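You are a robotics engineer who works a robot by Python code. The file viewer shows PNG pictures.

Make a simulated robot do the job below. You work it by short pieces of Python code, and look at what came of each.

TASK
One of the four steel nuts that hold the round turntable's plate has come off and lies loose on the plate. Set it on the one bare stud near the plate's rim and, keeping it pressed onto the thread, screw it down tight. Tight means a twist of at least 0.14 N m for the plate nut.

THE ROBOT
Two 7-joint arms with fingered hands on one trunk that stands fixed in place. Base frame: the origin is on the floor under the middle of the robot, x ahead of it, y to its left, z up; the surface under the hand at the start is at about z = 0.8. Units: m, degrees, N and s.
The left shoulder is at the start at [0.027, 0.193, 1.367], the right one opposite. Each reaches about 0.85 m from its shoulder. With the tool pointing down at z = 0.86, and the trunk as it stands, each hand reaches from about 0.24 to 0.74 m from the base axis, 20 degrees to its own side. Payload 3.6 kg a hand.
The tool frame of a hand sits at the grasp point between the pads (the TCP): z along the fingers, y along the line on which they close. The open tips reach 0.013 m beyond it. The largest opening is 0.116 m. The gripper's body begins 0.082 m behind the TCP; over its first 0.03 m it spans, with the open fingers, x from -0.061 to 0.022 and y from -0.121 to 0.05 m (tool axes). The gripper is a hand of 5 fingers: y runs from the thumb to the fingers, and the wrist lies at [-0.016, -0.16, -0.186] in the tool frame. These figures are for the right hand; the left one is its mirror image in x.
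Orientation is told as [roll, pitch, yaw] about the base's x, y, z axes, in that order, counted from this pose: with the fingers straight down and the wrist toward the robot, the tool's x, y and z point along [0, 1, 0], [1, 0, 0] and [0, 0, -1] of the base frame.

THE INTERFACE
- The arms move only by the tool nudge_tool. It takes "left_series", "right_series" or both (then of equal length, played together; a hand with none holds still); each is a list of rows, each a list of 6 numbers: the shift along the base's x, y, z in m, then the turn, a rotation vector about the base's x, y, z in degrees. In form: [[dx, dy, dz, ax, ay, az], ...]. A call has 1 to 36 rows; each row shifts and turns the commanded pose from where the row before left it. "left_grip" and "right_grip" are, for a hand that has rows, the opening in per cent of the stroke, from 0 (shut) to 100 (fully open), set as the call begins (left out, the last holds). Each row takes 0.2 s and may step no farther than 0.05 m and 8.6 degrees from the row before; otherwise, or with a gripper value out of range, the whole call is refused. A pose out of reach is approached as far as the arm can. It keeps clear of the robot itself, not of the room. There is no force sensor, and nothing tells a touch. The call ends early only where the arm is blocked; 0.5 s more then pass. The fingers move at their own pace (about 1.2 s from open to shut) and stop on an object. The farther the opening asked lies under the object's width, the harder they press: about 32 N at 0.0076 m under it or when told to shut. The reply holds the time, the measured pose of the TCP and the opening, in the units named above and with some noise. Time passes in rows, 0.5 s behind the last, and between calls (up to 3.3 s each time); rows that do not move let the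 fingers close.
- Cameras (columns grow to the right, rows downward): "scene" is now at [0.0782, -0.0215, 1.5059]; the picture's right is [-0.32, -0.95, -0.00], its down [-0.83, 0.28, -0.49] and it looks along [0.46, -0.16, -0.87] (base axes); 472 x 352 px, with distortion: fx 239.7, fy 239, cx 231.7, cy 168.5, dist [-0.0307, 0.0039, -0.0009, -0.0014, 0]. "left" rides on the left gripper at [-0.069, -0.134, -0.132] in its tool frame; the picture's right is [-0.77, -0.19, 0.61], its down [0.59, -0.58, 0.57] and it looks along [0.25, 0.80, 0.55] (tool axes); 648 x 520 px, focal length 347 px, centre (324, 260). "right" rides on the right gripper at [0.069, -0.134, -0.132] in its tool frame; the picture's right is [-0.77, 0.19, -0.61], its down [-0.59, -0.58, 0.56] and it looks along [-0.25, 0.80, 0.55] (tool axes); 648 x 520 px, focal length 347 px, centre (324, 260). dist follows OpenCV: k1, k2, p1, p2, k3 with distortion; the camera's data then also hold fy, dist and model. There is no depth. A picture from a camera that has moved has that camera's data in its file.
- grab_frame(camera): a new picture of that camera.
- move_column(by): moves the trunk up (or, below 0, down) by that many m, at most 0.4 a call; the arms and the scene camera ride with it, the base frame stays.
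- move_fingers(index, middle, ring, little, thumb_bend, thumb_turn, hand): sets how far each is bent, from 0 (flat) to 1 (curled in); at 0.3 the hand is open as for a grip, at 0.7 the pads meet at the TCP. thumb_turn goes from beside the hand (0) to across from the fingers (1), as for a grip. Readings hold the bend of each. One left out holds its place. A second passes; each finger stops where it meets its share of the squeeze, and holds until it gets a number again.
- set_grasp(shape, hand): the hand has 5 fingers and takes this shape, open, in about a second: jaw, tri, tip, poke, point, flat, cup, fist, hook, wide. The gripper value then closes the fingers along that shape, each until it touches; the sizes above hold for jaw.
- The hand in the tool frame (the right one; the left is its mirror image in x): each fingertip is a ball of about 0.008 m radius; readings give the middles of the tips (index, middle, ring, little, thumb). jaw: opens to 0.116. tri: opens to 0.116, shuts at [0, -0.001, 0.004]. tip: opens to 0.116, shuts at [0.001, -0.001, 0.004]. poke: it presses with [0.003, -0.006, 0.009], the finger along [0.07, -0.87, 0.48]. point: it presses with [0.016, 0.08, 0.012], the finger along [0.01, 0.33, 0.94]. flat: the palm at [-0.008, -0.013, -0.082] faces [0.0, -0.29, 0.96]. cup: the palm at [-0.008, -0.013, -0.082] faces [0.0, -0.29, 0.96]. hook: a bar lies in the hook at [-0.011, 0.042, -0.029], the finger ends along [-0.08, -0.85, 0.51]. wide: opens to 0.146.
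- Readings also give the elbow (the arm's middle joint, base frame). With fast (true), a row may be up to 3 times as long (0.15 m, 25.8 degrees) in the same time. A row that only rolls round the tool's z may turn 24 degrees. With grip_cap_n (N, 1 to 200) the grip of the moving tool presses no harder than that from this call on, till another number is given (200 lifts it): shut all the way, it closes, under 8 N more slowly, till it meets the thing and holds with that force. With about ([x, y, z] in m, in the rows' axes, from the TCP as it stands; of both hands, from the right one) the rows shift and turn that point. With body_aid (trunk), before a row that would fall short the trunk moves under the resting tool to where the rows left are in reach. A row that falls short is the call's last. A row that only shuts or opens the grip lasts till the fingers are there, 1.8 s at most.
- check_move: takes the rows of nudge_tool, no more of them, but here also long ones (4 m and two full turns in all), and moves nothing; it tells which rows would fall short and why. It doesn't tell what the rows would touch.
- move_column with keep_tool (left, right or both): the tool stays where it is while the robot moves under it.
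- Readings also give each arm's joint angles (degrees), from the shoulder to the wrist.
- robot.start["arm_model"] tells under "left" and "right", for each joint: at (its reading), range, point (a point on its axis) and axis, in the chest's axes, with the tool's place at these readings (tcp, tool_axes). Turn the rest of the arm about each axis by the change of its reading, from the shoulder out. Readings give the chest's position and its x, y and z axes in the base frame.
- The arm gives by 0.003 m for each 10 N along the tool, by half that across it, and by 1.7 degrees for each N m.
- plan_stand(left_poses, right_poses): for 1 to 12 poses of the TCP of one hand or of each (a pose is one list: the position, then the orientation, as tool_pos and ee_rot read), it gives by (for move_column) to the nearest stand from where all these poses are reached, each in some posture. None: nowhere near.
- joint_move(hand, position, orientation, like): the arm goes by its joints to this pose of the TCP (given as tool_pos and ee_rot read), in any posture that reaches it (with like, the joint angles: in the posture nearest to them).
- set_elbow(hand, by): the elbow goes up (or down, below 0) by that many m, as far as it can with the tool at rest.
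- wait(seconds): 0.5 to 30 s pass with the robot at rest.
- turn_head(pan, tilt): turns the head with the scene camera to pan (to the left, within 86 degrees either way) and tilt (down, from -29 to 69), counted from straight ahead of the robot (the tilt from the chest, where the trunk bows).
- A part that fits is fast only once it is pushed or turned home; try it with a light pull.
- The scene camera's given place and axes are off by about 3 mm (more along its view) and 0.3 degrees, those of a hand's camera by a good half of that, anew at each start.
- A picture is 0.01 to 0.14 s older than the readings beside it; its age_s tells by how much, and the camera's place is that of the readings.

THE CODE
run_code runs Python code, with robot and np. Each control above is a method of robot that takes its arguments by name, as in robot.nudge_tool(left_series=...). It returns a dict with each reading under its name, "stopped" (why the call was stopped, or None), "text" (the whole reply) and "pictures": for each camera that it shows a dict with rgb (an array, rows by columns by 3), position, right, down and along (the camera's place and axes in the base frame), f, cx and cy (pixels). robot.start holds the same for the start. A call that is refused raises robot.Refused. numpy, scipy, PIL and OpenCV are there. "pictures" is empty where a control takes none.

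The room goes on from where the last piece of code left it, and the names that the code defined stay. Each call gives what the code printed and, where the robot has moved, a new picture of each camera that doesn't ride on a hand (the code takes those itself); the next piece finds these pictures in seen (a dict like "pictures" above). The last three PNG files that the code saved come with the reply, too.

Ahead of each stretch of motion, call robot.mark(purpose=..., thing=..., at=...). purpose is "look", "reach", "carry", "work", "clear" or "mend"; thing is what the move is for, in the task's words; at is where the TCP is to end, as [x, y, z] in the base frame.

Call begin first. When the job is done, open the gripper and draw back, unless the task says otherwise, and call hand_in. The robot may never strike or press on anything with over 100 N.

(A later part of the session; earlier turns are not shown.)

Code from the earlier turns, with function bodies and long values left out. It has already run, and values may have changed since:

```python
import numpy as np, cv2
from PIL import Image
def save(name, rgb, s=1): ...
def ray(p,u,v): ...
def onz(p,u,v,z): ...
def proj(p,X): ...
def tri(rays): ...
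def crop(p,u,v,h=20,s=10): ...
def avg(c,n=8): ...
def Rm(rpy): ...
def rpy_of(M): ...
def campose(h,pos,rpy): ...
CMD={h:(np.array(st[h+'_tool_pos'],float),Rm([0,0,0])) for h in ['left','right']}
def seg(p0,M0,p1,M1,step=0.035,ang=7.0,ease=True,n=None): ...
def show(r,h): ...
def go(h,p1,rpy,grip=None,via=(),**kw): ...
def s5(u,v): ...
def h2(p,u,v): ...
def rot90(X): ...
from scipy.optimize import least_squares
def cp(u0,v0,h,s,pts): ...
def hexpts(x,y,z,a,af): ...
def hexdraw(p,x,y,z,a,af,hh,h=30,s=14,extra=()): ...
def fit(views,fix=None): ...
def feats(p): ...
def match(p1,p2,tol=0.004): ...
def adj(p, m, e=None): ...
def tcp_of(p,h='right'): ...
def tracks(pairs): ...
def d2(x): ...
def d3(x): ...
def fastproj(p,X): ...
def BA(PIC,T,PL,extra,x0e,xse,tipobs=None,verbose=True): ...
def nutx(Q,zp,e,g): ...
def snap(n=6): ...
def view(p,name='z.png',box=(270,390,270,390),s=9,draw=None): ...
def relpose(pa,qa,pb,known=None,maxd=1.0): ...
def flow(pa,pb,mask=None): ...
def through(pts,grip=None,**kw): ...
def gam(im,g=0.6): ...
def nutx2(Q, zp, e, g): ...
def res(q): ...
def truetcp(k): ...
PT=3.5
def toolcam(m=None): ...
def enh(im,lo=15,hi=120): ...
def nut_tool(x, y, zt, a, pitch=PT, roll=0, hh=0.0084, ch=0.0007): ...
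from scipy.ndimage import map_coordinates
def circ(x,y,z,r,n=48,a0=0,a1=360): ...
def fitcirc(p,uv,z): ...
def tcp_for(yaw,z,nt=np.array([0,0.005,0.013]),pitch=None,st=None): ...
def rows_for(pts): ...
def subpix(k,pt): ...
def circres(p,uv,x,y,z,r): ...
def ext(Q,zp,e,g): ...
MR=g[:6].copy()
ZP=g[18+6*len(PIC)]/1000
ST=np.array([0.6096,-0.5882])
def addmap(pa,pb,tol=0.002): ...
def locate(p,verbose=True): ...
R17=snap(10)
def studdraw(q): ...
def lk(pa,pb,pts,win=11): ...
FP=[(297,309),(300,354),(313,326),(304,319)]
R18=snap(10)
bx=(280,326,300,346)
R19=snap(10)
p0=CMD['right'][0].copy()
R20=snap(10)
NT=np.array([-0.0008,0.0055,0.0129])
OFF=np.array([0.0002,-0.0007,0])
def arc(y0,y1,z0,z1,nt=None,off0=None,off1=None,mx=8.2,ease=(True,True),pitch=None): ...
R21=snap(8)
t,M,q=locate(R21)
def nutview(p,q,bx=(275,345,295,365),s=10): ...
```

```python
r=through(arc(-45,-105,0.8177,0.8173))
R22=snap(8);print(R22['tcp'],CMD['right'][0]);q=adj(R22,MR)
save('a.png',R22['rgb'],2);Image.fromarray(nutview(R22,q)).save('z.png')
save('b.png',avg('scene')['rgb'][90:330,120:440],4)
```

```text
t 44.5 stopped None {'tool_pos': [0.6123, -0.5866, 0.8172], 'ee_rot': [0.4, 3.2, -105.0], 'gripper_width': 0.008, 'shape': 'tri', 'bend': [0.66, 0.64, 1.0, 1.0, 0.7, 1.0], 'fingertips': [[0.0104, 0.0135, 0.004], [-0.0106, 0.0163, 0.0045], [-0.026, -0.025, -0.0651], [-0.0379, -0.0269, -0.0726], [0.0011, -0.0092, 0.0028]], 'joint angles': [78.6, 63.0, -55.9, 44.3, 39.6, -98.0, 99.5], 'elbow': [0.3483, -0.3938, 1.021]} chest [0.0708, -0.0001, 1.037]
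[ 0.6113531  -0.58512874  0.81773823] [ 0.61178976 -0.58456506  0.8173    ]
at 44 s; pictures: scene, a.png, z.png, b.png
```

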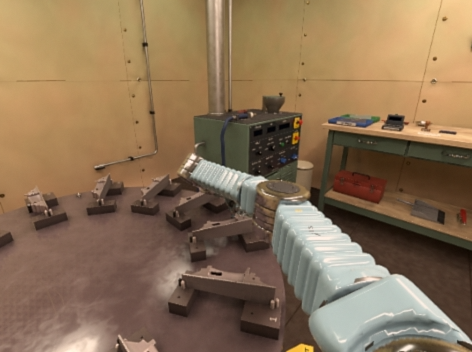

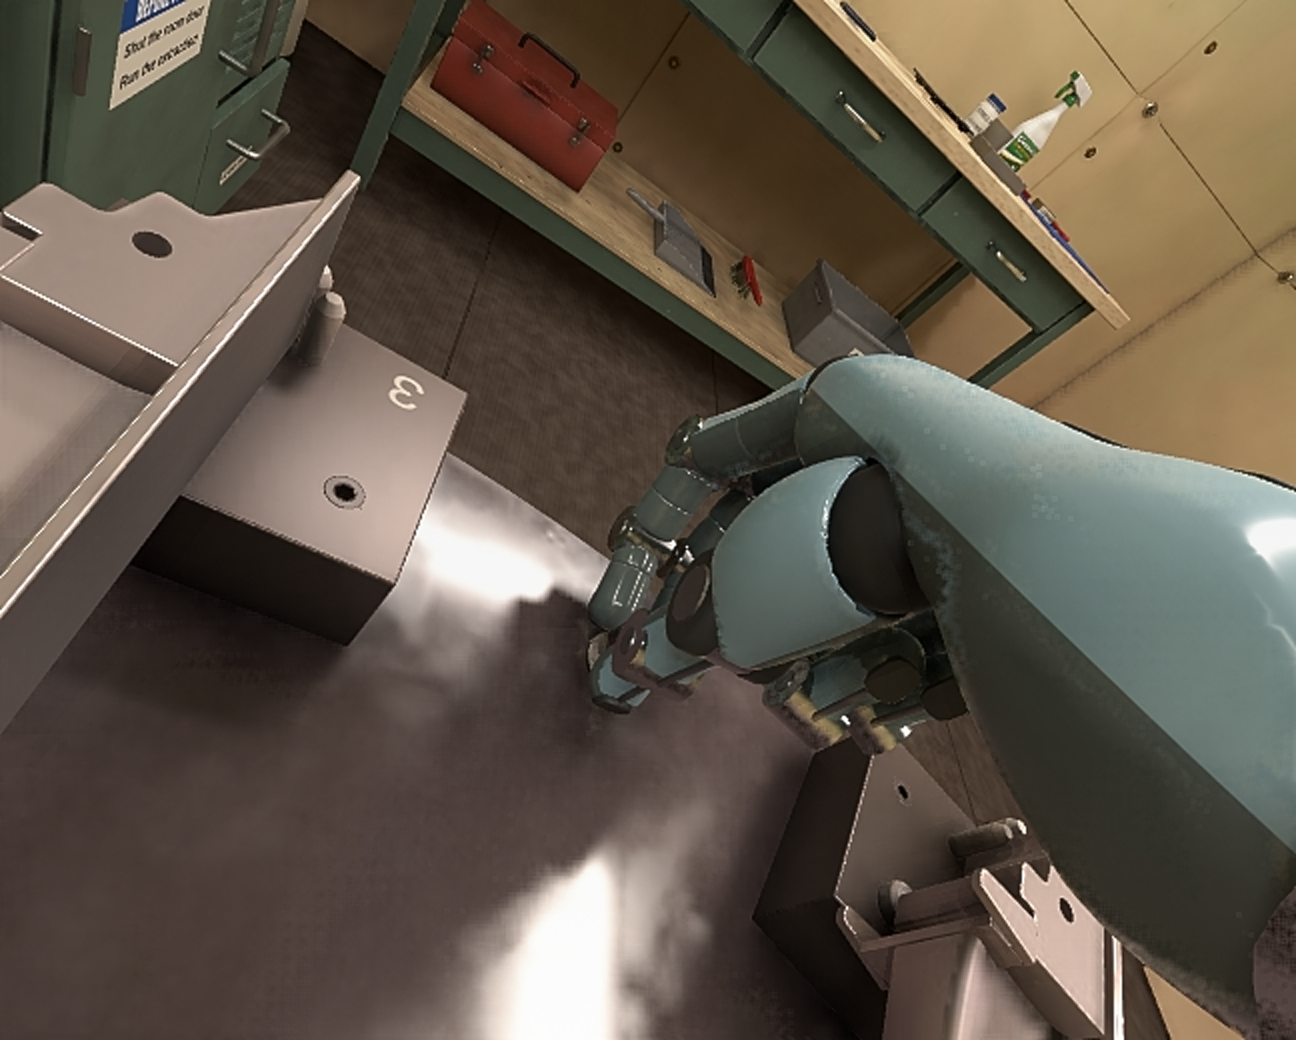

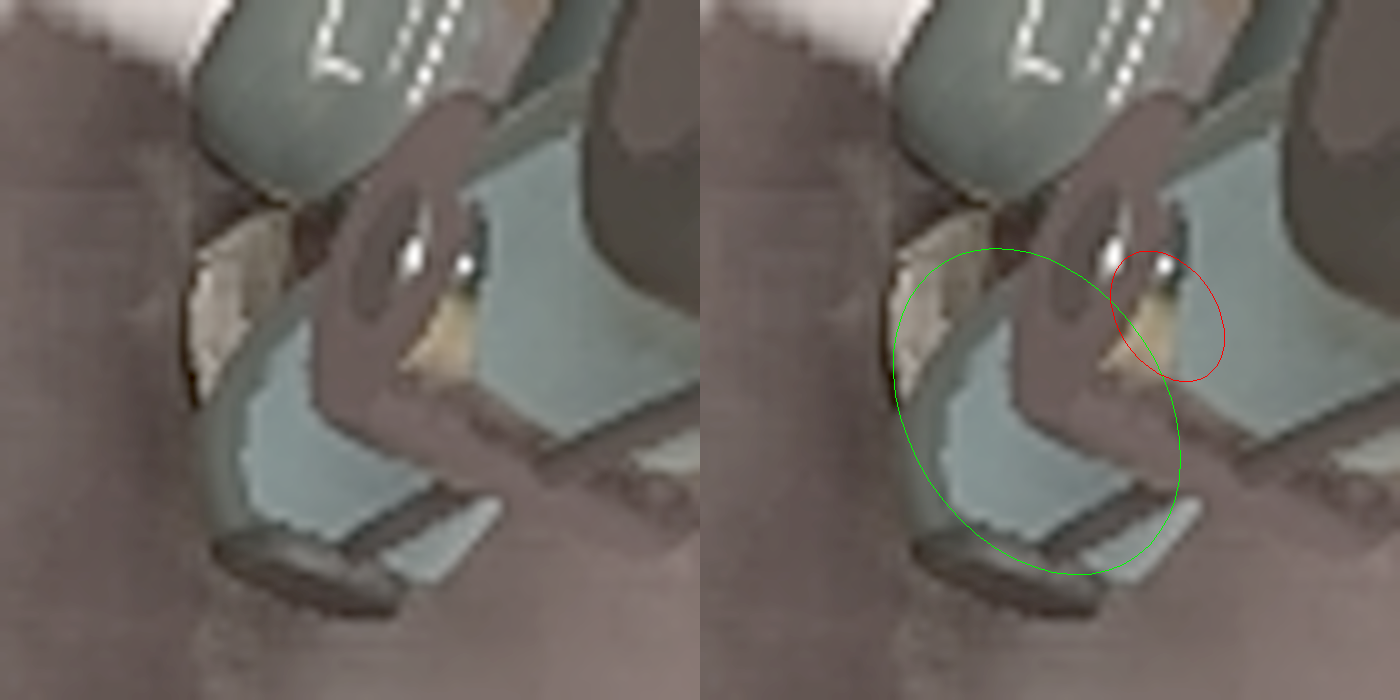

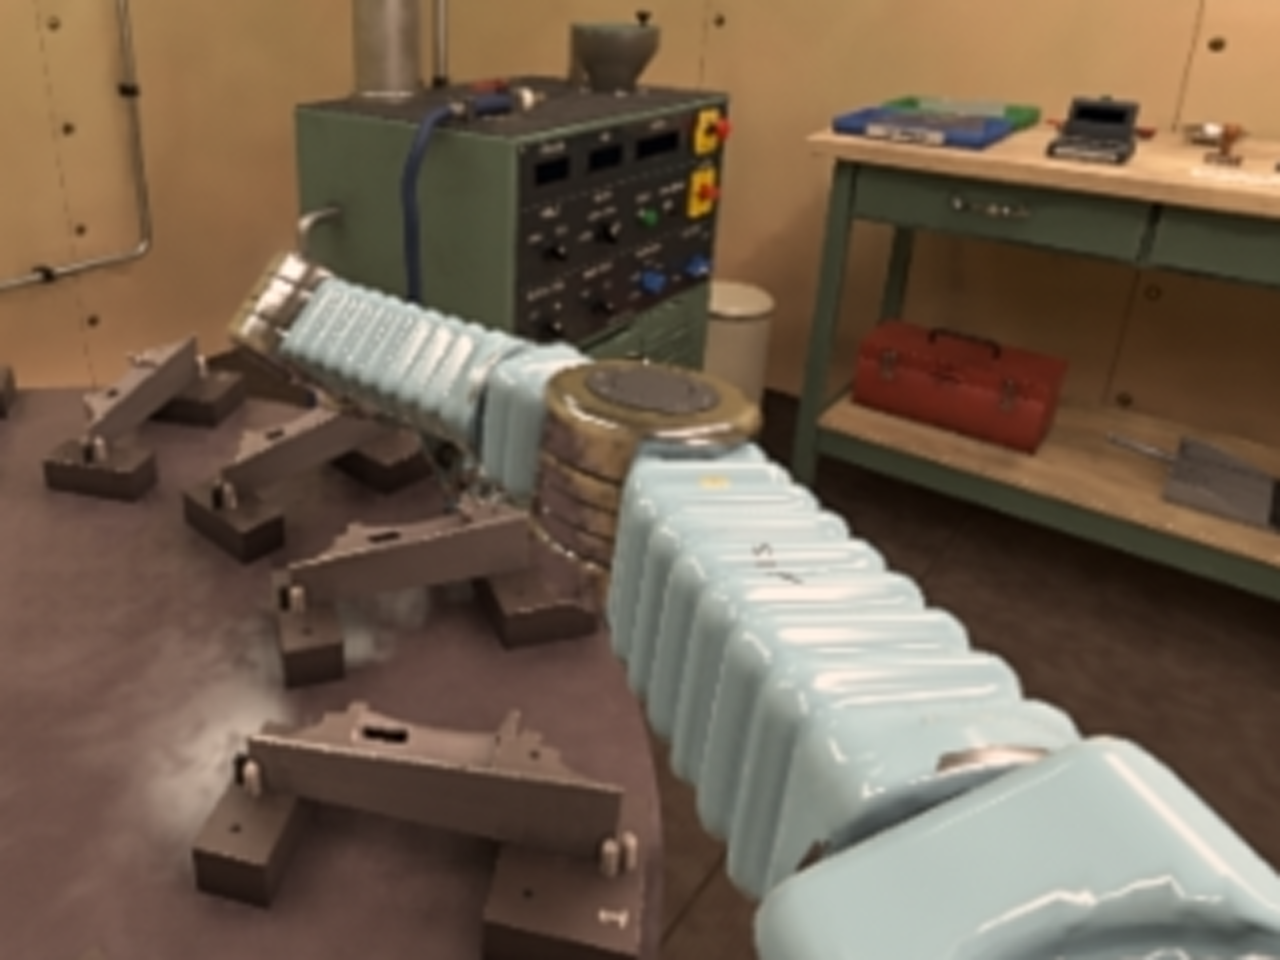

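```python
PT0=PT;PT=1.5
NT=np.array([-0.0003,0.003,0.009])
def back(zg,y0=-105,y1=15,grip=30,zb=0.8185,off=None):
    p0,M0=CMD['right'];rp=rpy_of(M0)
    pts=[(p0+[0,0,0.0005],rp),(np.array([p0[0],p0[1],max(zb-0.0003,p0[2]+0.0005)]),rp)]
    a=arc(y0,y1,zb,zb,off0=off)
    for i,f in zip([-3,-2,-1],[0.3,0.7,1]): a[i][0][2]=zb+(zg-zb)*f
    return through(pts+a,grip=grip)
robot.mark(purpose='reach',thing='plate nut on the stud: grip anew for the next stroke',at=[float(x) for x in tcp_for(15,0.816,NT)])
r=back(0.8178)
R23=snap(10);t,M,q=locate(R23);print(CMD['right'][0],'nut by model',(t+M@NT).round(4))
Image.fromarray(nutview(R23,q,(280,335,300,355),13)).save('z.png')
```

```text
t 49.4 stopped None {'tool_pos': [0.6076, -0.5903, 0.8153], 'ee_rot': [0.0, 1.3, 15.1], 'gripper_width': 0.0354, 'shape': 'tri', 'bend': [0.58, 0.58, 0.95, 0.96, 0.58, 1.0], 'fingertips': [[0.0087, 0.0247, 0.0052], [-0.009, 0.025, 0.0042], [-0.0247, -0.0268, -0.0509], [-0.0368, -0.029, -0.0609], [0.0001, -0.0263, 0.0044]], 'joint angles': [49.9, 86.5, -38.6, 45.2, 131.2, -55.2, -57.4], 'elbow': [0.2208, -0.4822, 1.027]} chest [0.0734, -0.0004, 1.0322]
true [ 0.6076 -0.5899  0.8159] [ 0.01  1.29 15.05] corr [ 0.14  0.13  0.48  0.01 -0.04  0.05] n 167 med 0.68
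[ 0.60705313 -0.58932544  0.8178    ] nut by model [ 0.6104 -0.5894  0.8068]
at 49 s; pictures: scene, z.png
```

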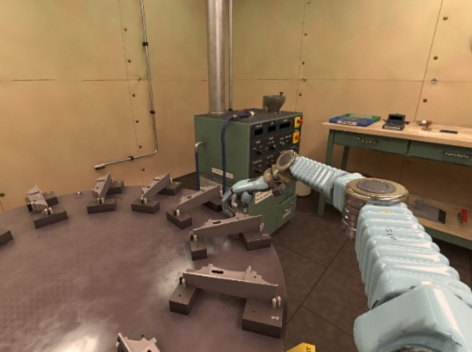

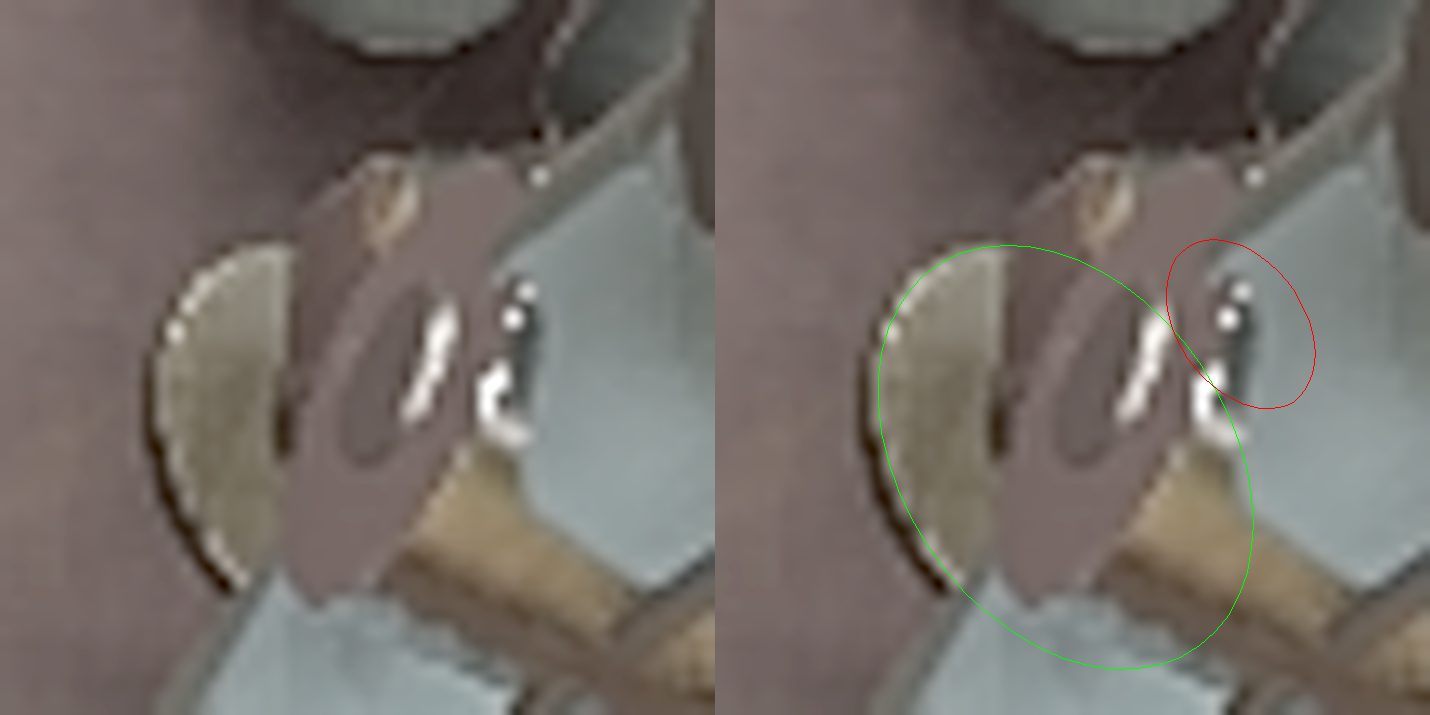

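```python
def px(bx,s,pts): return np.array(pts)/s-0.5+np.array([bx[0],bx[2]])
def nutmodel(q,zb,a,ch=0.0005):
    return [(proj(q,hexpts(*ST,zb+ch,a,0.016)),(0,255,255)),(proj(q,hexpts(*ST,zb+0.0084-ch,a,0.016)),(255,0,0))]
B23=(280,335,300,355)
obs=px(B23,13,[(297,218),(375,155),(277,452)])
def res(e):
    b,t_=[m[0] for m in nutmodel(q,e[0],e[1])]
    return np.r_[b[0]-obs[0],t_[0]-obs[1],b[5]-obs[2]]
s=least_squares(res,[0.806,85],x_scale=[.001,5]);print(s.x,s.fun.round(2),'gap mm',(s.x[0]-ZP-0.0017)*1000)
Image.fromarray(np.hstack([enh(view(R23,None,B23,13),10,160),enh(view(R23,None,B23,13,nutmodel(q,*s.x)+studdraw(q)),10,160)])).save('z.png')
```

```text
[ 0.80739337 90.5072174 ] [-0.44  2.2   0.87  1.15  0.61 -2.08] gap mm 5.793276663317783
at 49 s; pictures: z.png
```

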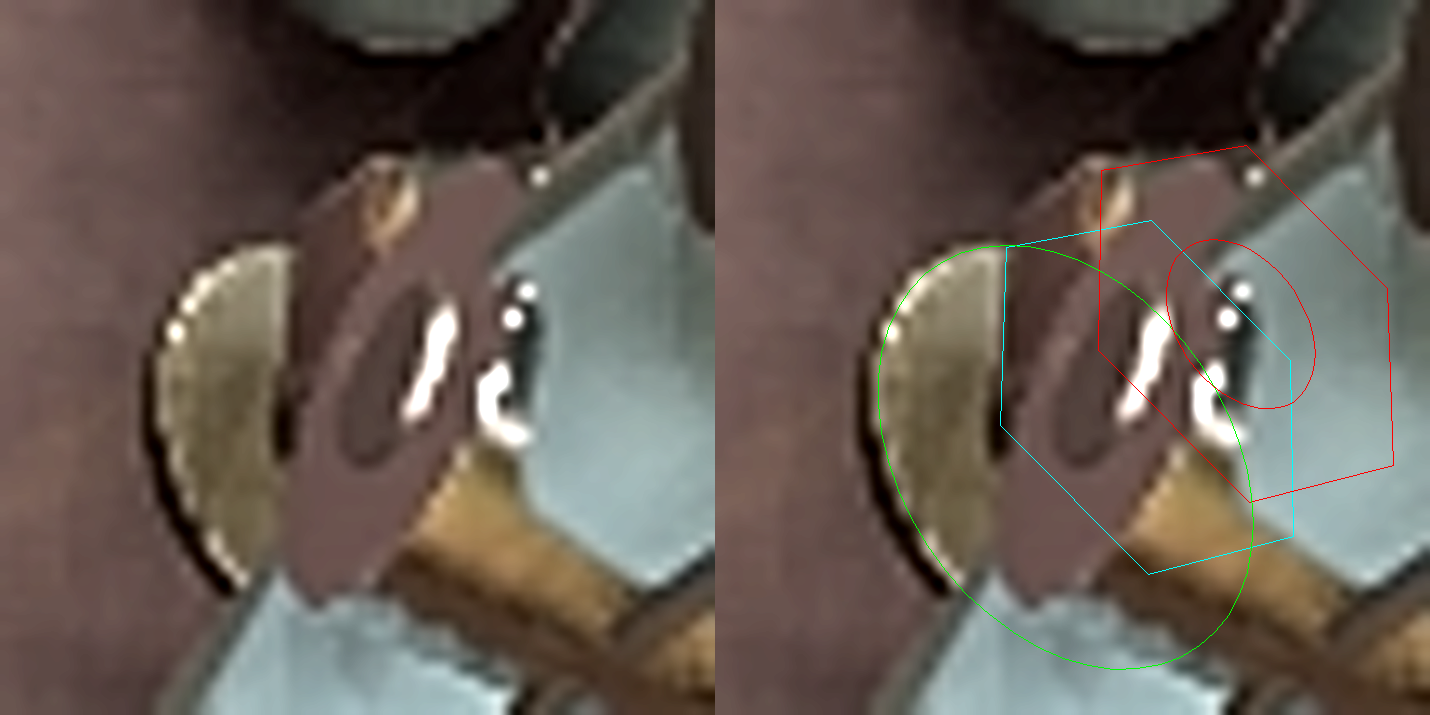

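```python
OFF15=np.array([-0.0005,0.0004,0]);OFF105=np.array([0.0,-0.0006,0])
NS_=1
def stroke(y0=15,y1=-105,press=0.0025,cap=12,adv=0.0005,dz_end=0.0):
    global NS_
    p0,M0=CMD['right'];z=p0[2]
    pa=tcp_for(y0,z,NT)+OFF15;rp=[0,PT,y0]
    f=(15-y1)/120
    pts=[(pa,rp)]*3+[(pa-[0,0,press*.6],rp),(pa-[0,0,press],rp)]+arc(y0,y1,z-press,z-press-adv-dz_end,off0=OFF15,off1=OFF15+(OFF105-OFF15)*f)
    robot.mark(purpose='work',thing='plate nut: screw it down, pressed onto the thread',at=[float(x) for x in pts[-1][0]])
    NS_+=1
    return through(pts,grip=0,grip_cap_n=cap)
r=stroke()
R24=snap(8);print(R24['tcp'],CMD['right'][0])
p0,M0=CMD['right']
robot.mark(purpose='reach',thing='plate nut on the stud: grip anew for the next stroke',at=[float(x) for x in tcp_for(15,0.816,NT)])
r=through([(p0+[0,0,0.0015],rpy_of(M0)),(p0+[0,0,0.003],rpy_of(M0))],grip=30)
R25=snap(8);print(R25['tcp'],CMD['right'][0])
print(lk(R24,R25,[(172,246),(203,196),(174,322),(451,396),(576,55)],15).tolist())
Image.fromarray(np.vstack([nutview(R24,adj(R24,MR),(280,335,300,355),11),nutview(R25,adj(R25,MR),(280,335,300,355),11)])).save('z.png')
```

```text
t 54.1 stopped None {'tool_pos': [0.6132, -0.5874, 0.8127], 'ee_rot': [0.8, 1.3, -104.8], 'gripper_width': 0.0101, 'shape': 'tri', 'bend': [0.7, 0.64, 1.0, 1.0, 0.67, 1.0], 'fingertips': [[0.0093, 0.0081, 0.0047], [-0.0097, 0.0158, 0.0042], [-0.026, -0.0261, -0.0657], [-0.038, -0.0277, -0.0717], [0.0001, -0.011, 0.0026]], 'joint angles': [79.8, 63.7, -60.9, 45.3, 41.5, -97.2, 101.7], 'elbow': [0.3496, -0.3948, 1.0174]} chest [0.073, 0.0002, 1.0353]
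[ 0.61276956 -0.58889941  0.81424552] [ 0.61060499 -0.58620843  0.8148    ]
t 55.6 stopped None {'tool_pos': [0.6117, -0.5858, 0.8146], 'ee_rot': [0.0, 1.6, -104.9], 'gripper_width': 0.0353, 'shape': 'tri', 'bend': [0.58, 0.58, 0.96, 0.96, 0.58, 1.0], 'fingertips': [[0.0088, 0.0271, 0.0049], [-0.0094, 0.0257, 0.0047], [-0.025, -0.0253, -0.0526], [-0.0371, -0.029, -0.06], [0.0006, -0.0261, 0.0041]], 'joint angles': [79.9, 63.7, -60.7, 45.6, 41.9, -98.0, 101.4], 'elbow': [0.3496, -0.3948, 1.0174]} chest [0.0712, -0.0, 1.0339]
[ 0.61137879 -0.58371096  0.8155874 ] [ 0.61060499 -0.58620843  0.8178    ]
[[-4.260000228881836, -7.639999866485596], [-3.890000104904175, -6.670000076293945], [-4.46999979019165, -8.140000343322754], [-6.980000019073486, -6.440000057220459], [-5.130000114440918, 1.7699999809265137]]
at 56 s; pictures: scene, z.png
```

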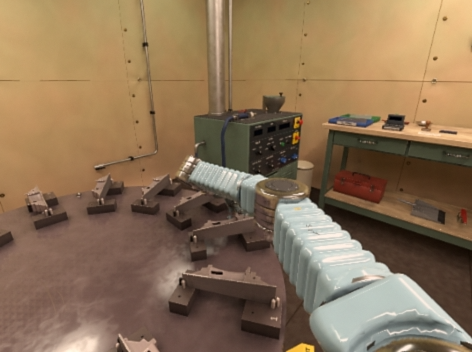

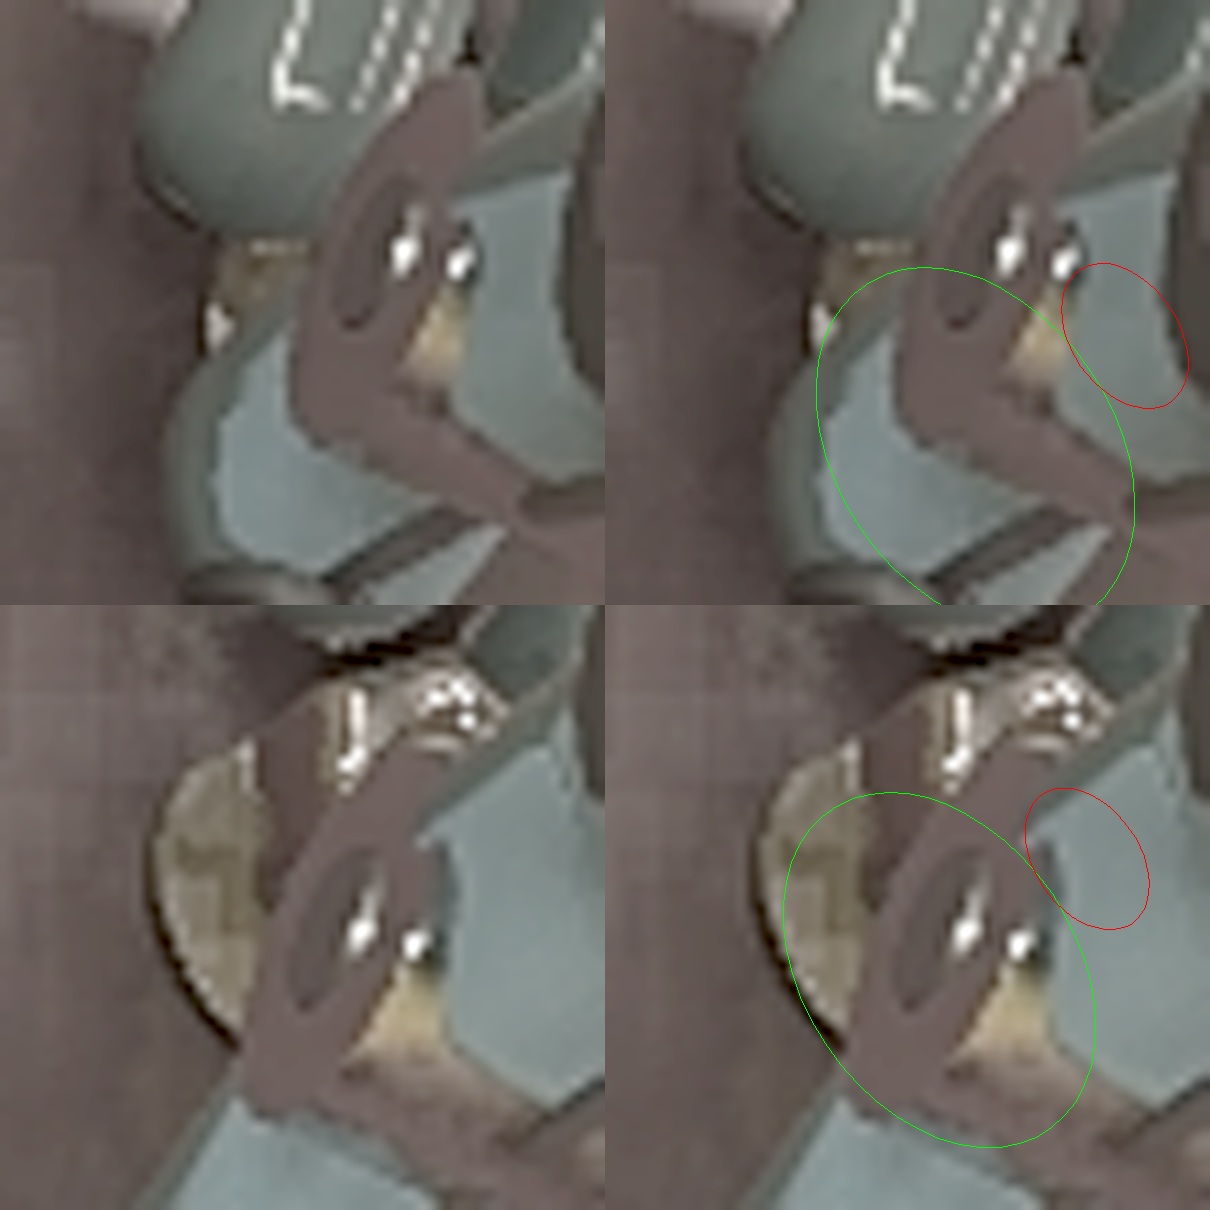

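```python
OFF105=np.array([0.0,-0.0042,0]);OFF15=np.array([-0.0005,0.0004,0])
def swing(zg=0.8182,zb=0.8198,y0=-105,y1=15,grip=None,pre=()):
    f=(15-y0)/120
    a=arc(y0,y1,zb,zb,off0=OFF15+(OFF105-OFF15)*f,off1=OFF15)
    for i,f in zip([-3,-2,-1],[0.3,0.7,1]): a[i][0][2]=zb+(zg-zb)*f
    return through(list(pre)+a,grip=grip)
r=swing()
R26=snap(10);t,M,q=locate(R26);print(CMD['right'][0],'stud in tool',(M.T@(np.array([*ST,0.81])-t)).round(4))
HIST=[R23,R26]
def strip(ps,bx=(284,324,305,345),s=9): return np.hstack([enh(view(p,None,bx,s),10,160) for p in ps])
Image.fromarray(strip(HIST,s=17)).save('z.png')
```

```text
t 60.2 stopped None {'tool_pos': [0.6062, -0.5864, 0.817], 'ee_rot': [0.1, 1.5, 14.8], 'gripper_width': 0.0351, 'shape': 'tri', 'bend': [0.58, 0.58, 0.95, 0.96, 0.58, 1.0], 'fingertips': [[0.0088, 0.0271, 0.0049], [-0.0094, 0.0255, 0.0036], [-0.0248, -0.0261, -0.0521], [-0.0361, -0.0288, -0.0604], [0.0006, -0.0261, 0.0041]], 'joint angles': [50.6, 88.5, -43.2, 47.7, 135.0, -53.0, -57.4], 'elbow': [0.2174, -0.4844, 1.0328]} chest [0.0741, -0.0009, 1.0313]
true [ 0.6059 -0.587   0.8164] [-0.04  1.51 14.76] corr [ 0.19  0.08 -0.43 -0.    0.03  0.01] n 177 med 0.72
[ 0.60635313 -0.58822544  0.8182    ] stud in tool [-0.0021  0.0034  0.0063]
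at 60 s; pictures: scene, z.png
```

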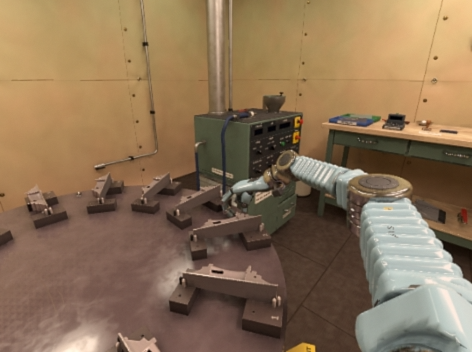

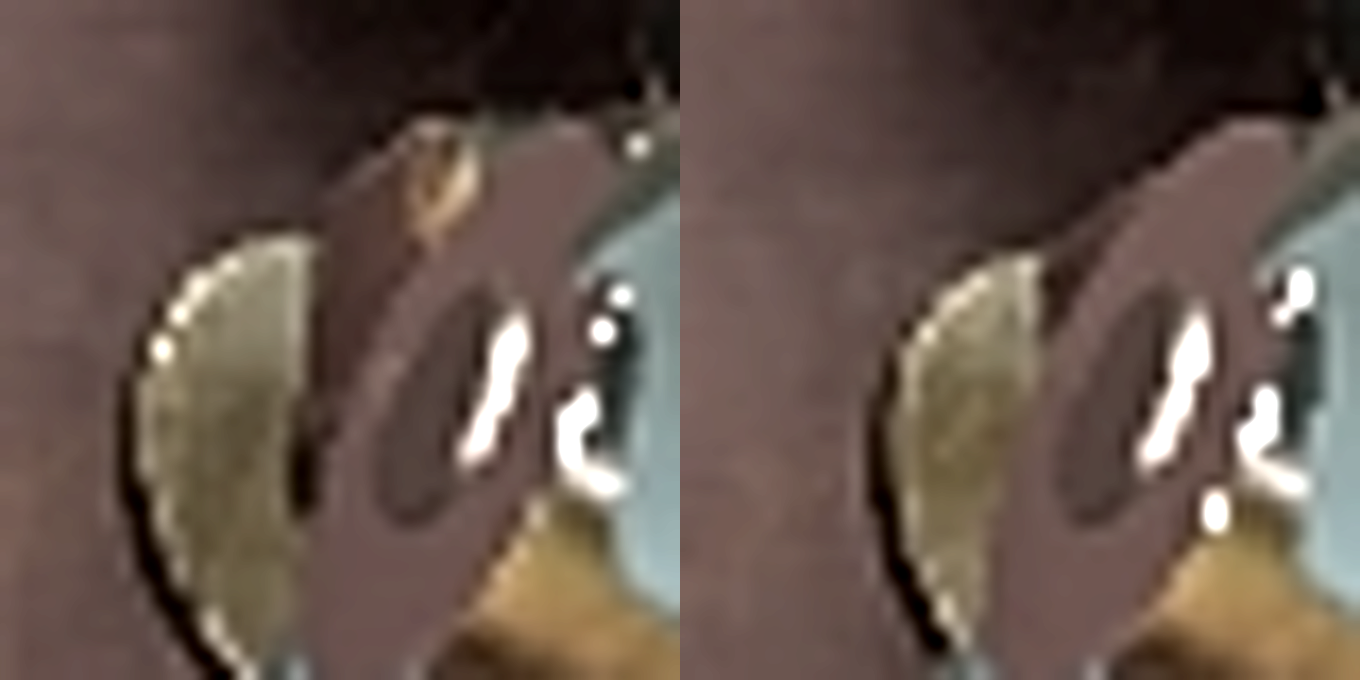

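```python
def stroke(t,M,zgrip,y0=15,y1=-105,press=0.002,cap=16,want=np.array([0.0003,0.003])):
    global NS_
    p0,M0=CMD['right']
    s=M.T@(np.array([*ST,0.81])-t);d=M@np.array([s[0]-want[0],s[1]-want[1],0]);d[2]=0
    pa=p0+0.7*np.clip(d,-0.003,0.003);pa[2]=p0[2]+np.clip(zgrip-t[2],-0.002,0.002);z=pa[2];rp=[0,PT,y0]
    o0=pa-tcp_for(y0,z,NT)
    a=arc(y0,y1,z-press,z-press,off0=o0,off1=o0+(OFF105-o0)*(y0-y1)/(y0+105))
    for p,rr in a:
        f=(15-rr[2])/120;p[2]+=-0.001*np.sin(np.pi*f)+0.0003*f
    pts=[(pa,rp)]*3+[(pa-[0,0,press],rp)]+a
    robot.mark(purpose='work',thing='plate nut: screw it down, pressed onto the thread',at=[float(x) for x in pts[-1][0]])
    NS_+=1
    return through(pts,grip=0,grip_cap_n=cap)
def regrip(zg=0.818,grip=30):
    p0,M0=CMD['right'];rp=rpy_of(M0)
    robot.mark(purpose='reach',thing='plate nut on the stud: grip anew for the next stroke',at=[float(x) for x in tcp_for(15,zg-0.0018,NT)])
    return swing(zg=zg,y0=rp[2],grip=grip,pre=[(p0+[0,0,0.0012],rp),(np.array([p0[0],p0[1],0.819]),rp)])
def show(r,h):
    f=np.array(r[h+'_fingertips'])[[0,1,4]]*1000
    print('t',r['time'],r['stopped'],r[h+'_tool_pos'],r[h+'_ee_rot'],'w',r[h+'_gripper_width'],'tips',f.round(1).tolist(),'elbow z',r[h+'_elbow'][2])
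OFF15=np.array([-0.0002,-0.0004,0])
ENDS=[]
for i in range(2):
    r=stroke(t,M,0.8162);e=snap(6);ENDS.append(e);print(NS_,'end',e['tcp'].round(4),CMD['right'][0].round(4))
    r=regrip();p=snap(10);HIST.append(p);t,M,q=locate(p);print('stud in tool',(M.T@(np.array([*ST,0.81])-t)).round(4))
Image.fromarray(np.vstack([strip(HIST[-4:]),strip([R22,R24]+ENDS[-2:])])).save('z.png')
```

```text
t 64.7 None [0.6123, -0.5906, 0.8143] [0.0, 1.5, -104.9] w 0.0097 tips [[9.5, 8.8, 4.3], [-9.2, 14.1, 3.7], [-0.4, -12.3, 2.9]] elbow z 1.0202
3 end [ 0.6122 -0.5885  0.8135] [ 0.6106 -0.5898  0.8163]
t 69.4 None [0.6087, -0.588, 0.8158] [0.1, 1.5, 15.1] w 0.0342 tips [[9.3, 25.2, 4.7], [-9.6, 25.4, 4.8], [-0.4, -24.4, 4.0]] elbow z 1.0359
true [ 0.6074 -0.5881  0.8167] [ 0.19  1.58 14.99] corr [ 1.   -0.63 -0.95  0.1   0.04 -0.02] n 188 med 0.44
stud in tool [-0.0007  0.0023  0.0067]
t 74.6 None [0.6128, -0.589, 0.815] [0.3, 1.1, -104.8] w 0.0092 tips [[9.5, 9.7, 4.1], [-9.5, 13.7, 4.4], [0.2, -11.6, 3.5]] elbow z 1.0227
4 end [ 0.6115 -0.5891  0.8154] [ 0.6106 -0.5898  0.8158]
t 79.2 None [0.6062, -0.589, 0.8161] [0.0, 1.4, 15.3] w 0.0347 tips [[10.5, 25.0, 5.5], [-8.9, 24.7, 3.7], [-0.4, -25.7, 3.7]] elbow z 1.0349
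true [ 0.6055 -0.5889  0.817 ] [-0.03  1.34 15.12] corr [-1.4   0.54 -1.13 -0.01  0.03  0.04] n 179 med 0.57
stud in tool [-0.0003  0.0043  0.0069]
at 79 s; pictures: scene, z.png
```

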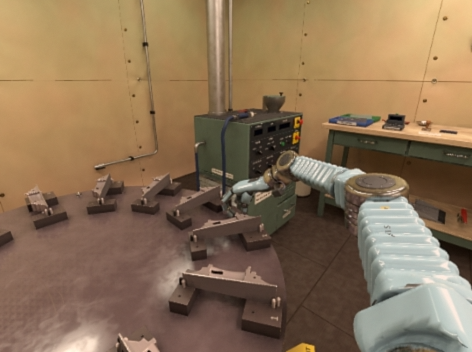

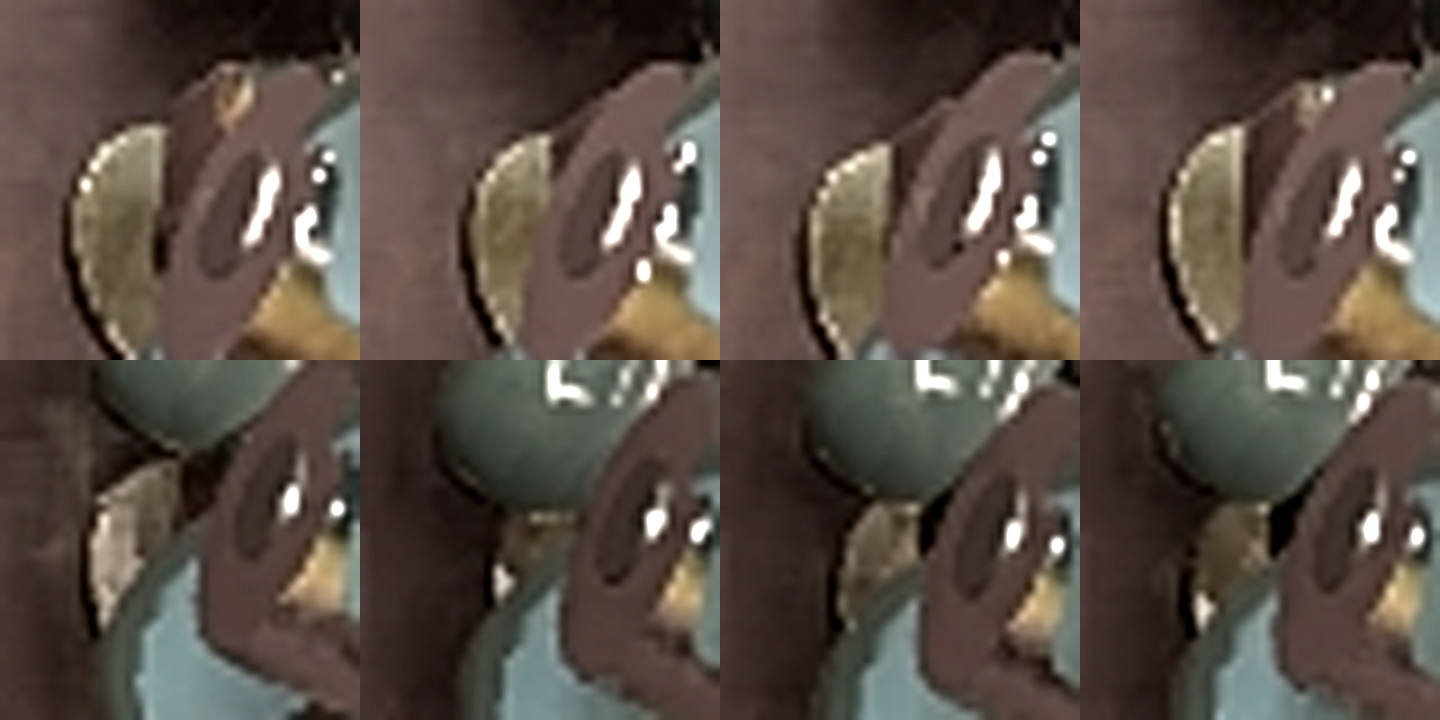

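```python
def lum(p): return p['rgb'].astype(float)@[0.2,0.6,0.2]
def gapfit(p,draw=False):
    t,M,q=locate(p,False);G=lum(p)
    # washer rim: steepest dark-to-bright step along the radius
    c=proj(q,[*ST,ZP+0.0017]);E=[]
    yaw=rpy_of(M)[2]
    for ang in np.arange(100,171,7)+yaw-15:
        rr=np.linspace(0.0120,0.0088,33);X=np.c_[ST[0]+rr*np.cos(np.radians(ang)),ST[1]+rr*np.sin(np.radians(ang)),np.full(33,ZP+0.0017)]
        uv=proj(q,X);v_=map_coordinates(G,[uv[:,1],uv[:,0]],order=3);j=np.argmax(np.diff(v_));E.append((X[j]+X[j+1])[:2]/2)
    E=np.array(E);s=least_squares(lambda c:np.r_[(np.hypot(*(E-c).T)-0.0105)/0.0002,(c-ST)/0.0005],ST,x_scale=.001,loss='soft_l1');c=s.x
    top=proj(q,circ(*c,ZP+0.0017,0.0105));v0=int(top[:,1].min())+2;u0=top[:,0].min()
    U=[]
    for v_ in range(v0,v0+9):
        uu=np.arange(u0+3.5,u0+13,0.1);w=map_coordinates(G,[np.full(len(uu),v_),uu],order=3);d=np.diff(w);j=np.argmin(d);U.append((uu[j]+.05,v_))
    U=np.array(U)
    def res(e):
        X=np.array([onz(q,*a,e[0]+0.0002)[:2] for a in U]);n=np.array([np.cos(np.radians(e[1])),np.sin(np.radians(e[1]))]);return ((X-c)@n-0.008)/0.0001
    s=least_squares(res,[0.806,yaw+105],x_scale=[.001,5],loss='soft_l1')
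    return (s.x[0]-ZP-0.0017)*1000,s.x[1]-30,(c-ST)*1000,np.abs(s.fun).max(),U
for p in HIST:
    o=gapfit(p);print(np.round(o[0],2),np.round(o[1],1),o[2].round(2),round(o[3],1),o[4][:,0].round(1))
```

```text
6.3 90.4 [-0.31  0.16] 40.3 [301.5 301.6 295.6 301.5 301.5 301.5 301.4 301.5 300.8]
5.22 92.2 [0.04 0.43] 20.9 [304.5 304.6 304.7 304.5 304.5 304.6 304.6 301.6 306.3]
5.14 87.0 [-0.21  0.15] 37.2 [302.5 302.5 296.8 302.2 302.2 302.  302.3 302.  301.6]
4.64 92.1 [-0.38  0.06] 0.9 [301.7 301.7 301.6 301.5 301.6 301.6 301.6 301.6 301.6]
at 79 s; pictures: none, as the robot has not moved
```

```python
def gapfit(p):
    t,M,q=locate(p,False);G=lum(p);E=[];yaw=rpy_of(M)[2]
    for ang in np.arange(100,171,7)+yaw-15:
        rr=np.linspace(0.0120,0.0088,33);X=np.c_[ST[0]+rr*np.cos(np.radians(ang)),ST[1]+rr*np.sin(np.radians(ang)),np.full(33,ZP+0.0017)]
        uv=proj(q,X);v_=map_coordinates(G,[uv[:,1],uv[:,0]],order=3);j=np.argmax(np.diff(v_));E.append((X[j]+X[j+1])[:2]/2)
    E=np.array(E);c=least_squares(lambda c:np.r_[(np.hypot(*(E-c).T)-0.0105)/0.0002,(c-ST)/0.0005],ST,x_scale=.001,loss='soft_l1').x
    top=proj(q,circ(*c,ZP+0.0017,0.0105));v0=int(top[:,1].min())+4;u0=top[:,0].min();U=[]
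    for v_ in range(v0,v0+7):
        uu=np.arange(u0+3,u0+12,0.1);w=map_coordinates(G,[np.full(len(uu),v_),uu],order=3);j=np.argmin(np.diff(w));U.append((uu[j]+.05,v_))
    U=np.array(U);U=U[np.abs(U[:,0]-np.median(U[:,0]))<1.2]
    def res(e):
        X=np.array([onz(q,*a,e[0]+0.0002)[:2] for a in U]);n=np.array([np.cos(np.radians(e[1])),np.sin(np.radians(e[1]))]);return np.r_[((X-c)@n-0.008)/0.0001,(e[1]-yaw-105)/10]
    s=least_squares(res,[0.805,yaw+105],x_scale=[.001,5],loss='soft_l1')
    return round((s.x[0]-ZP-0.0017)*1000,2),round(s.x[1]-30,1)
print([gapfit(p) for p in HIST])
OFF105=np.array([-0.0003,-0.0042,0])
for i in range(4):
    r=stroke(t,M,0.8158);e=snap(6);ENDS.append(e);print(NS_,'end',e['tcp'].round(4),CMD['right'][0].round(4))
    if r['stopped']:break
    r=regrip(0.8175);p=snap(10);HIST.append(p);t,M,q=locate(p);gp=gapfit(p);print('stud in tool',(M.T@(np.array([*ST,0.81])-t)).round(4),'gap',gp)
    if r['stopped'] or gp[0]<1.5:break
Image.fromarray(np.vstack([strip(HIST[-4:]),strip(ENDS[-4:])])).save('z.png')
```

```text
[(np.float64(6.39), np.float64(91.8)), (np.float64(5.18), np.float64(90.6)), (np.float64(5.19), np.float64(87.5)), (np.float64(4.66), np.float64(93.1))]
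t 83.7 None [0.615, -0.5883, 0.8135] [0.4, 1.5, -104.3] w 0.0088 tips [[9.2, 4.9, 4.3], [-9.5, 15.6, 3.4], [0.6, -10.1, 2.5]] elbow z 1.0282
5 end [ 0.6146 -0.588   0.8143] [ 0.6103 -0.5898  0.8151]
t 87.7 None [0.6072, -0.5877, 0.8158] [-0.1, 1.6, 15.2] w 0.0348 tips [[10.3, 25.2, 3.6], [-9.2, 25.5, 4.0], [-0.2, -26.0, 4.2]] elbow z 1.0345
true [ 0.6061 -0.5883  0.8163] [-0.05  1.6  15.3 ] corr [ 0.46  0.97  0.25  0.04  0.06 -0.06] n 161 med 0.61
stud in tool [-0.0008  0.0036  0.0062] gap (np.float64(4.38), np.float64(111.7))
t 92.9 None [0.6131, -0.5902, 0.8151] [0.3, 1.7, -104.6] w 0.0085 tips [[9.7, 6.8, 4.2], [-10.2, 15.6, 3.7], [-0.1, -11.9, 3.0]] elbow z 1.0299
6 end [ 0.6126 -0.5896  0.8145] [ 0.6103 -0.5898  0.8153]
t 96.9 None [0.6071, -0.5889, 0.8169] [0.2, 1.5, 15.3] w 0.0342 tips [[10.4, 25.0, 5.0], [-10.4, 26.9, 3.6], [0.2, -24.7, 3.6]] elbow z 1.0413
true [ 0.607  -0.588   0.8164] [ 0.06  1.45 15.28] corr [ 0.64  0.8   0.14  0.03 -0.03 -0.02] n 174 med 0.42
stud in tool [-0.0009  0.0026  0.0064] gap (np.float64(3.1), np.float64(95.8))
t 101.3 None [0.6153, -0.5886, 0.8131] [0.6, 1.7, -104.3] w 0.0109 tips [[7.5, 5.6, 2.1], [-9.6, 17.9, 4.7], [0.9, -9.6, 3.2]] elbow z 1.0341
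7 end [ 0.615  -0.5883  0.8143] [ 0.6103 -0.5898  0.8152]
t 105.3 None [0.6067, -0.5881, 0.8145] [-0.1, 1.4, 15.0] w 0.0357 tips [[8.9, 25.8, 4.8], [-8.8, 24.6, 5.1], [0.0, -25.9, 4.2]] elbow z 1.0466
true [ 0.606  -0.5879  0.8155] [-0.08  1.42 14.9 ] corr [-0.98  1.32 -1.54  0.09  0.02 -0.07] n 171 med 0.47
stud in tool [-0.0012  0.0035  0.0054] gap (np.float64(2.71), np.float64(105.1))
t 109.6 None [0.6137, -0.5917, 0.8141] [0.2, 1.5, -104.5] w 0.0076 tips [[9.1, 4.2, 3.1], [-9.1, 14.6, 3.9], [0.4, -12.2, 3.0]] elbow z 1.0377
8 end [ 0.6127 -0.5897  0.8138] [ 0.6103 -0.5898  0.8161]
t 113.6 None [0.6067, -0.5881, 0.8155] [-0.1, 1.5, 15.3] w 0.0356 tips [[9.1, 24.7, 6.0], [-9.9, 25.0, 4.8], [0.2, -26.4, 4.4]] elbow z 1.0493
true [ 0.6062 -0.5885  0.8161] [-0.04  1.56 15.15] corr [ 0.89 -0.64 -0.47  0.14 -0.03 -0.01] n 163 med 0.74
stud in tool [-0.0005  0.0035  0.0061] gap (np.float64(0.37), np.float64(72.9))
at 114 s; pictures: scene, z.png
```

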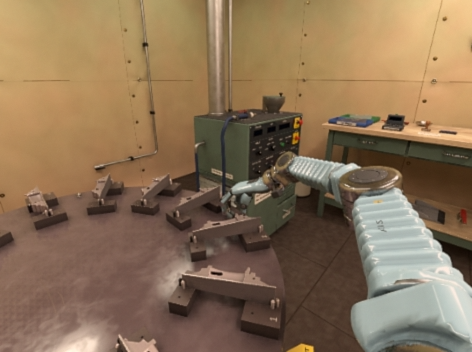

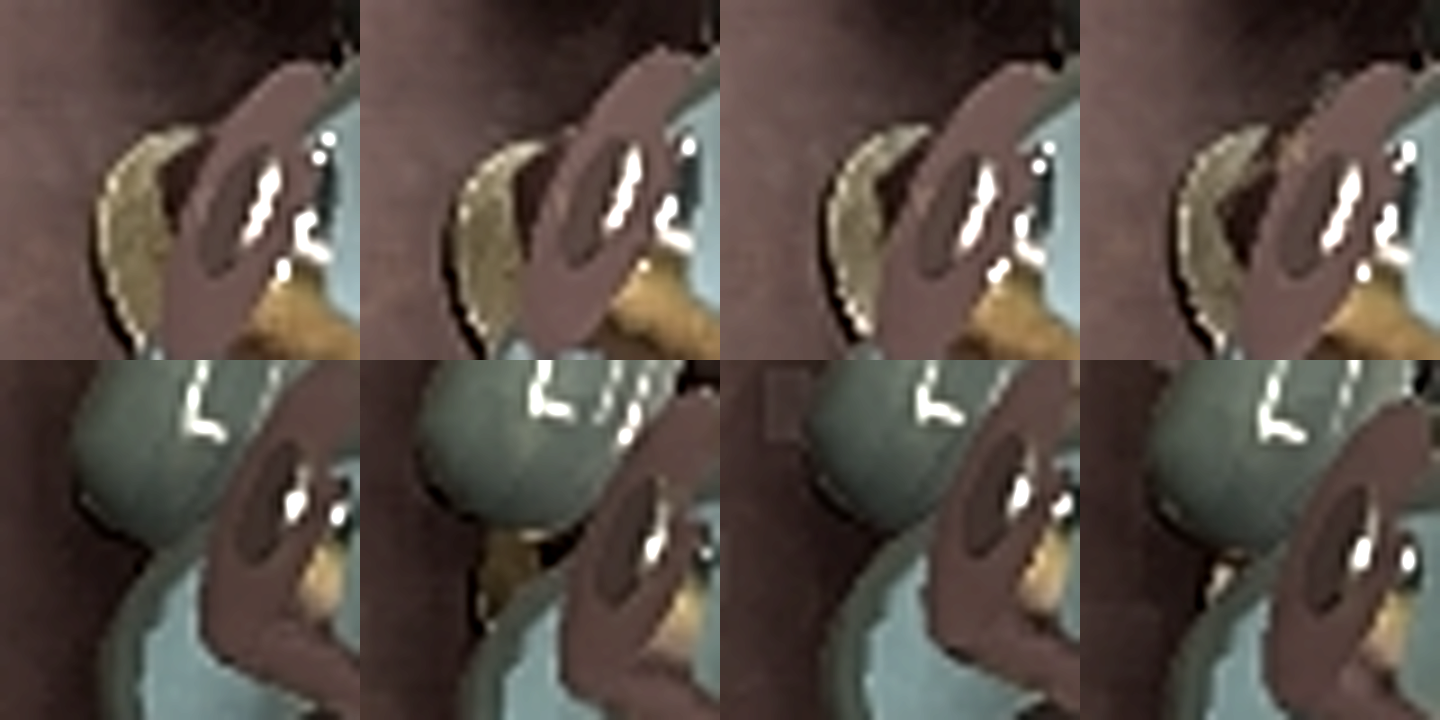

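```python
def washer_c(p,q,yaw):
    G=lum(p);E=[]
    for ang in np.arange(100,171,7)+yaw-15:
        rr=np.linspace(0.0120,0.0088,33);X=np.c_[ST[0]+rr*np.cos(np.radians(ang)),ST[1]+rr*np.sin(np.radians(ang)),np.full(33,ZP+0.0017)]
        uv=proj(q,X);v_=map_coordinates(G,[uv[:,1],uv[:,0]],order=3);j=np.argmax(np.diff(v_));E.append((X[j]+X[j+1])[:2]/2)
    E=np.array(E);return least_squares(lambda c:np.r_[(np.hypot(*(E-c).T)-0.0105)/0.0002,(c-ST)/0.0005],ST,x_scale=.001,loss='soft_l1').x
from scipy.spatial import ConvexHull
def gap2(p,q=None,show_=False):
    if q is None:q=locate(p,False)[2]
    yaw=rpy_of(tcp_of(p)[1])[2];c=washer_c(p,q,yaw);G=lum(p)
    vv,uu=np.mgrid[310:345,285:315];pts=np.c_[uu.ravel(),vv.ravel()].astype(float)
    def sd(poly):
        h=ConvexHull(poly).equations;return (pts@h[:,:2].T+h[:,2]).max(1)
    inw=sd(proj(q,circ(*c,ZP+0.0017,0.0105)))<-1.0
    # thumb joint disc covers the right: line through (299,340) and (307,317) in these views
    free=(pts[:,0]<299.3+(338-pts[:,1])*0.18+np.clip(326-pts[:,1],0,99)*0.35)
    m=inw&free;w=G[310:345,285:315].ravel()[m];best=[]
    for gap in np.arange(-1,7.5,0.1):
        for a in np.arange(60,120,2.):
            zb=ZP+0.0017+gap/1000
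            poly=proj(q,np.r_[hexpts(*c,zb+0.0005,a,0.016),hexpts(*c,zb+0.008,a,0.016),circ(*c,zb,0.0078,12)])
            s=np.clip(0.5+sd(poly)[m]/1.0,0,1);A=np.c_[s,np.ones(len(s))];co,rs=np.linalg.lstsq(A,w,rcond=None)[:2]
            if len(rs) and co[0]>0:best.append((rs[0]/len(w),gap,a))
    b=min(best)
    if show_: return b,enh(view(p,None,(284,324,305,345),9,[(proj(q,hexpts(*c,ZP+0.0022+b[1]/1000,b[2],0.016)),(0,255,255)),(proj(q,circ(*c,ZP+0.0017,0.0105)),(0,255,0))]),10,160)
    return b
o=[gap2(p,show_=True) for p in HIST]
for i,x in enumerate(o):print(i+1,np.round(x[0],1))
Image.fromarray(np.vstack([np.hstack([x[1] for x in o[:4]]),np.hstack([x[1] for x in o[4:8]])])).save('z.png')
```

```text
1 [146.5  -1.  114. ]
2 [ 71.7  -1.  114. ]
3 [180.7  -1.  114. ]
4 [145.6   4.5  94. ]
5 [ 81.6   3.9 106. ]
6 [117.4   3.1  98. ]
7 [ 60.3   2.5 106. ]
8 [90.5  2.1 60. ]
at 114 s; pictures: z.png
```

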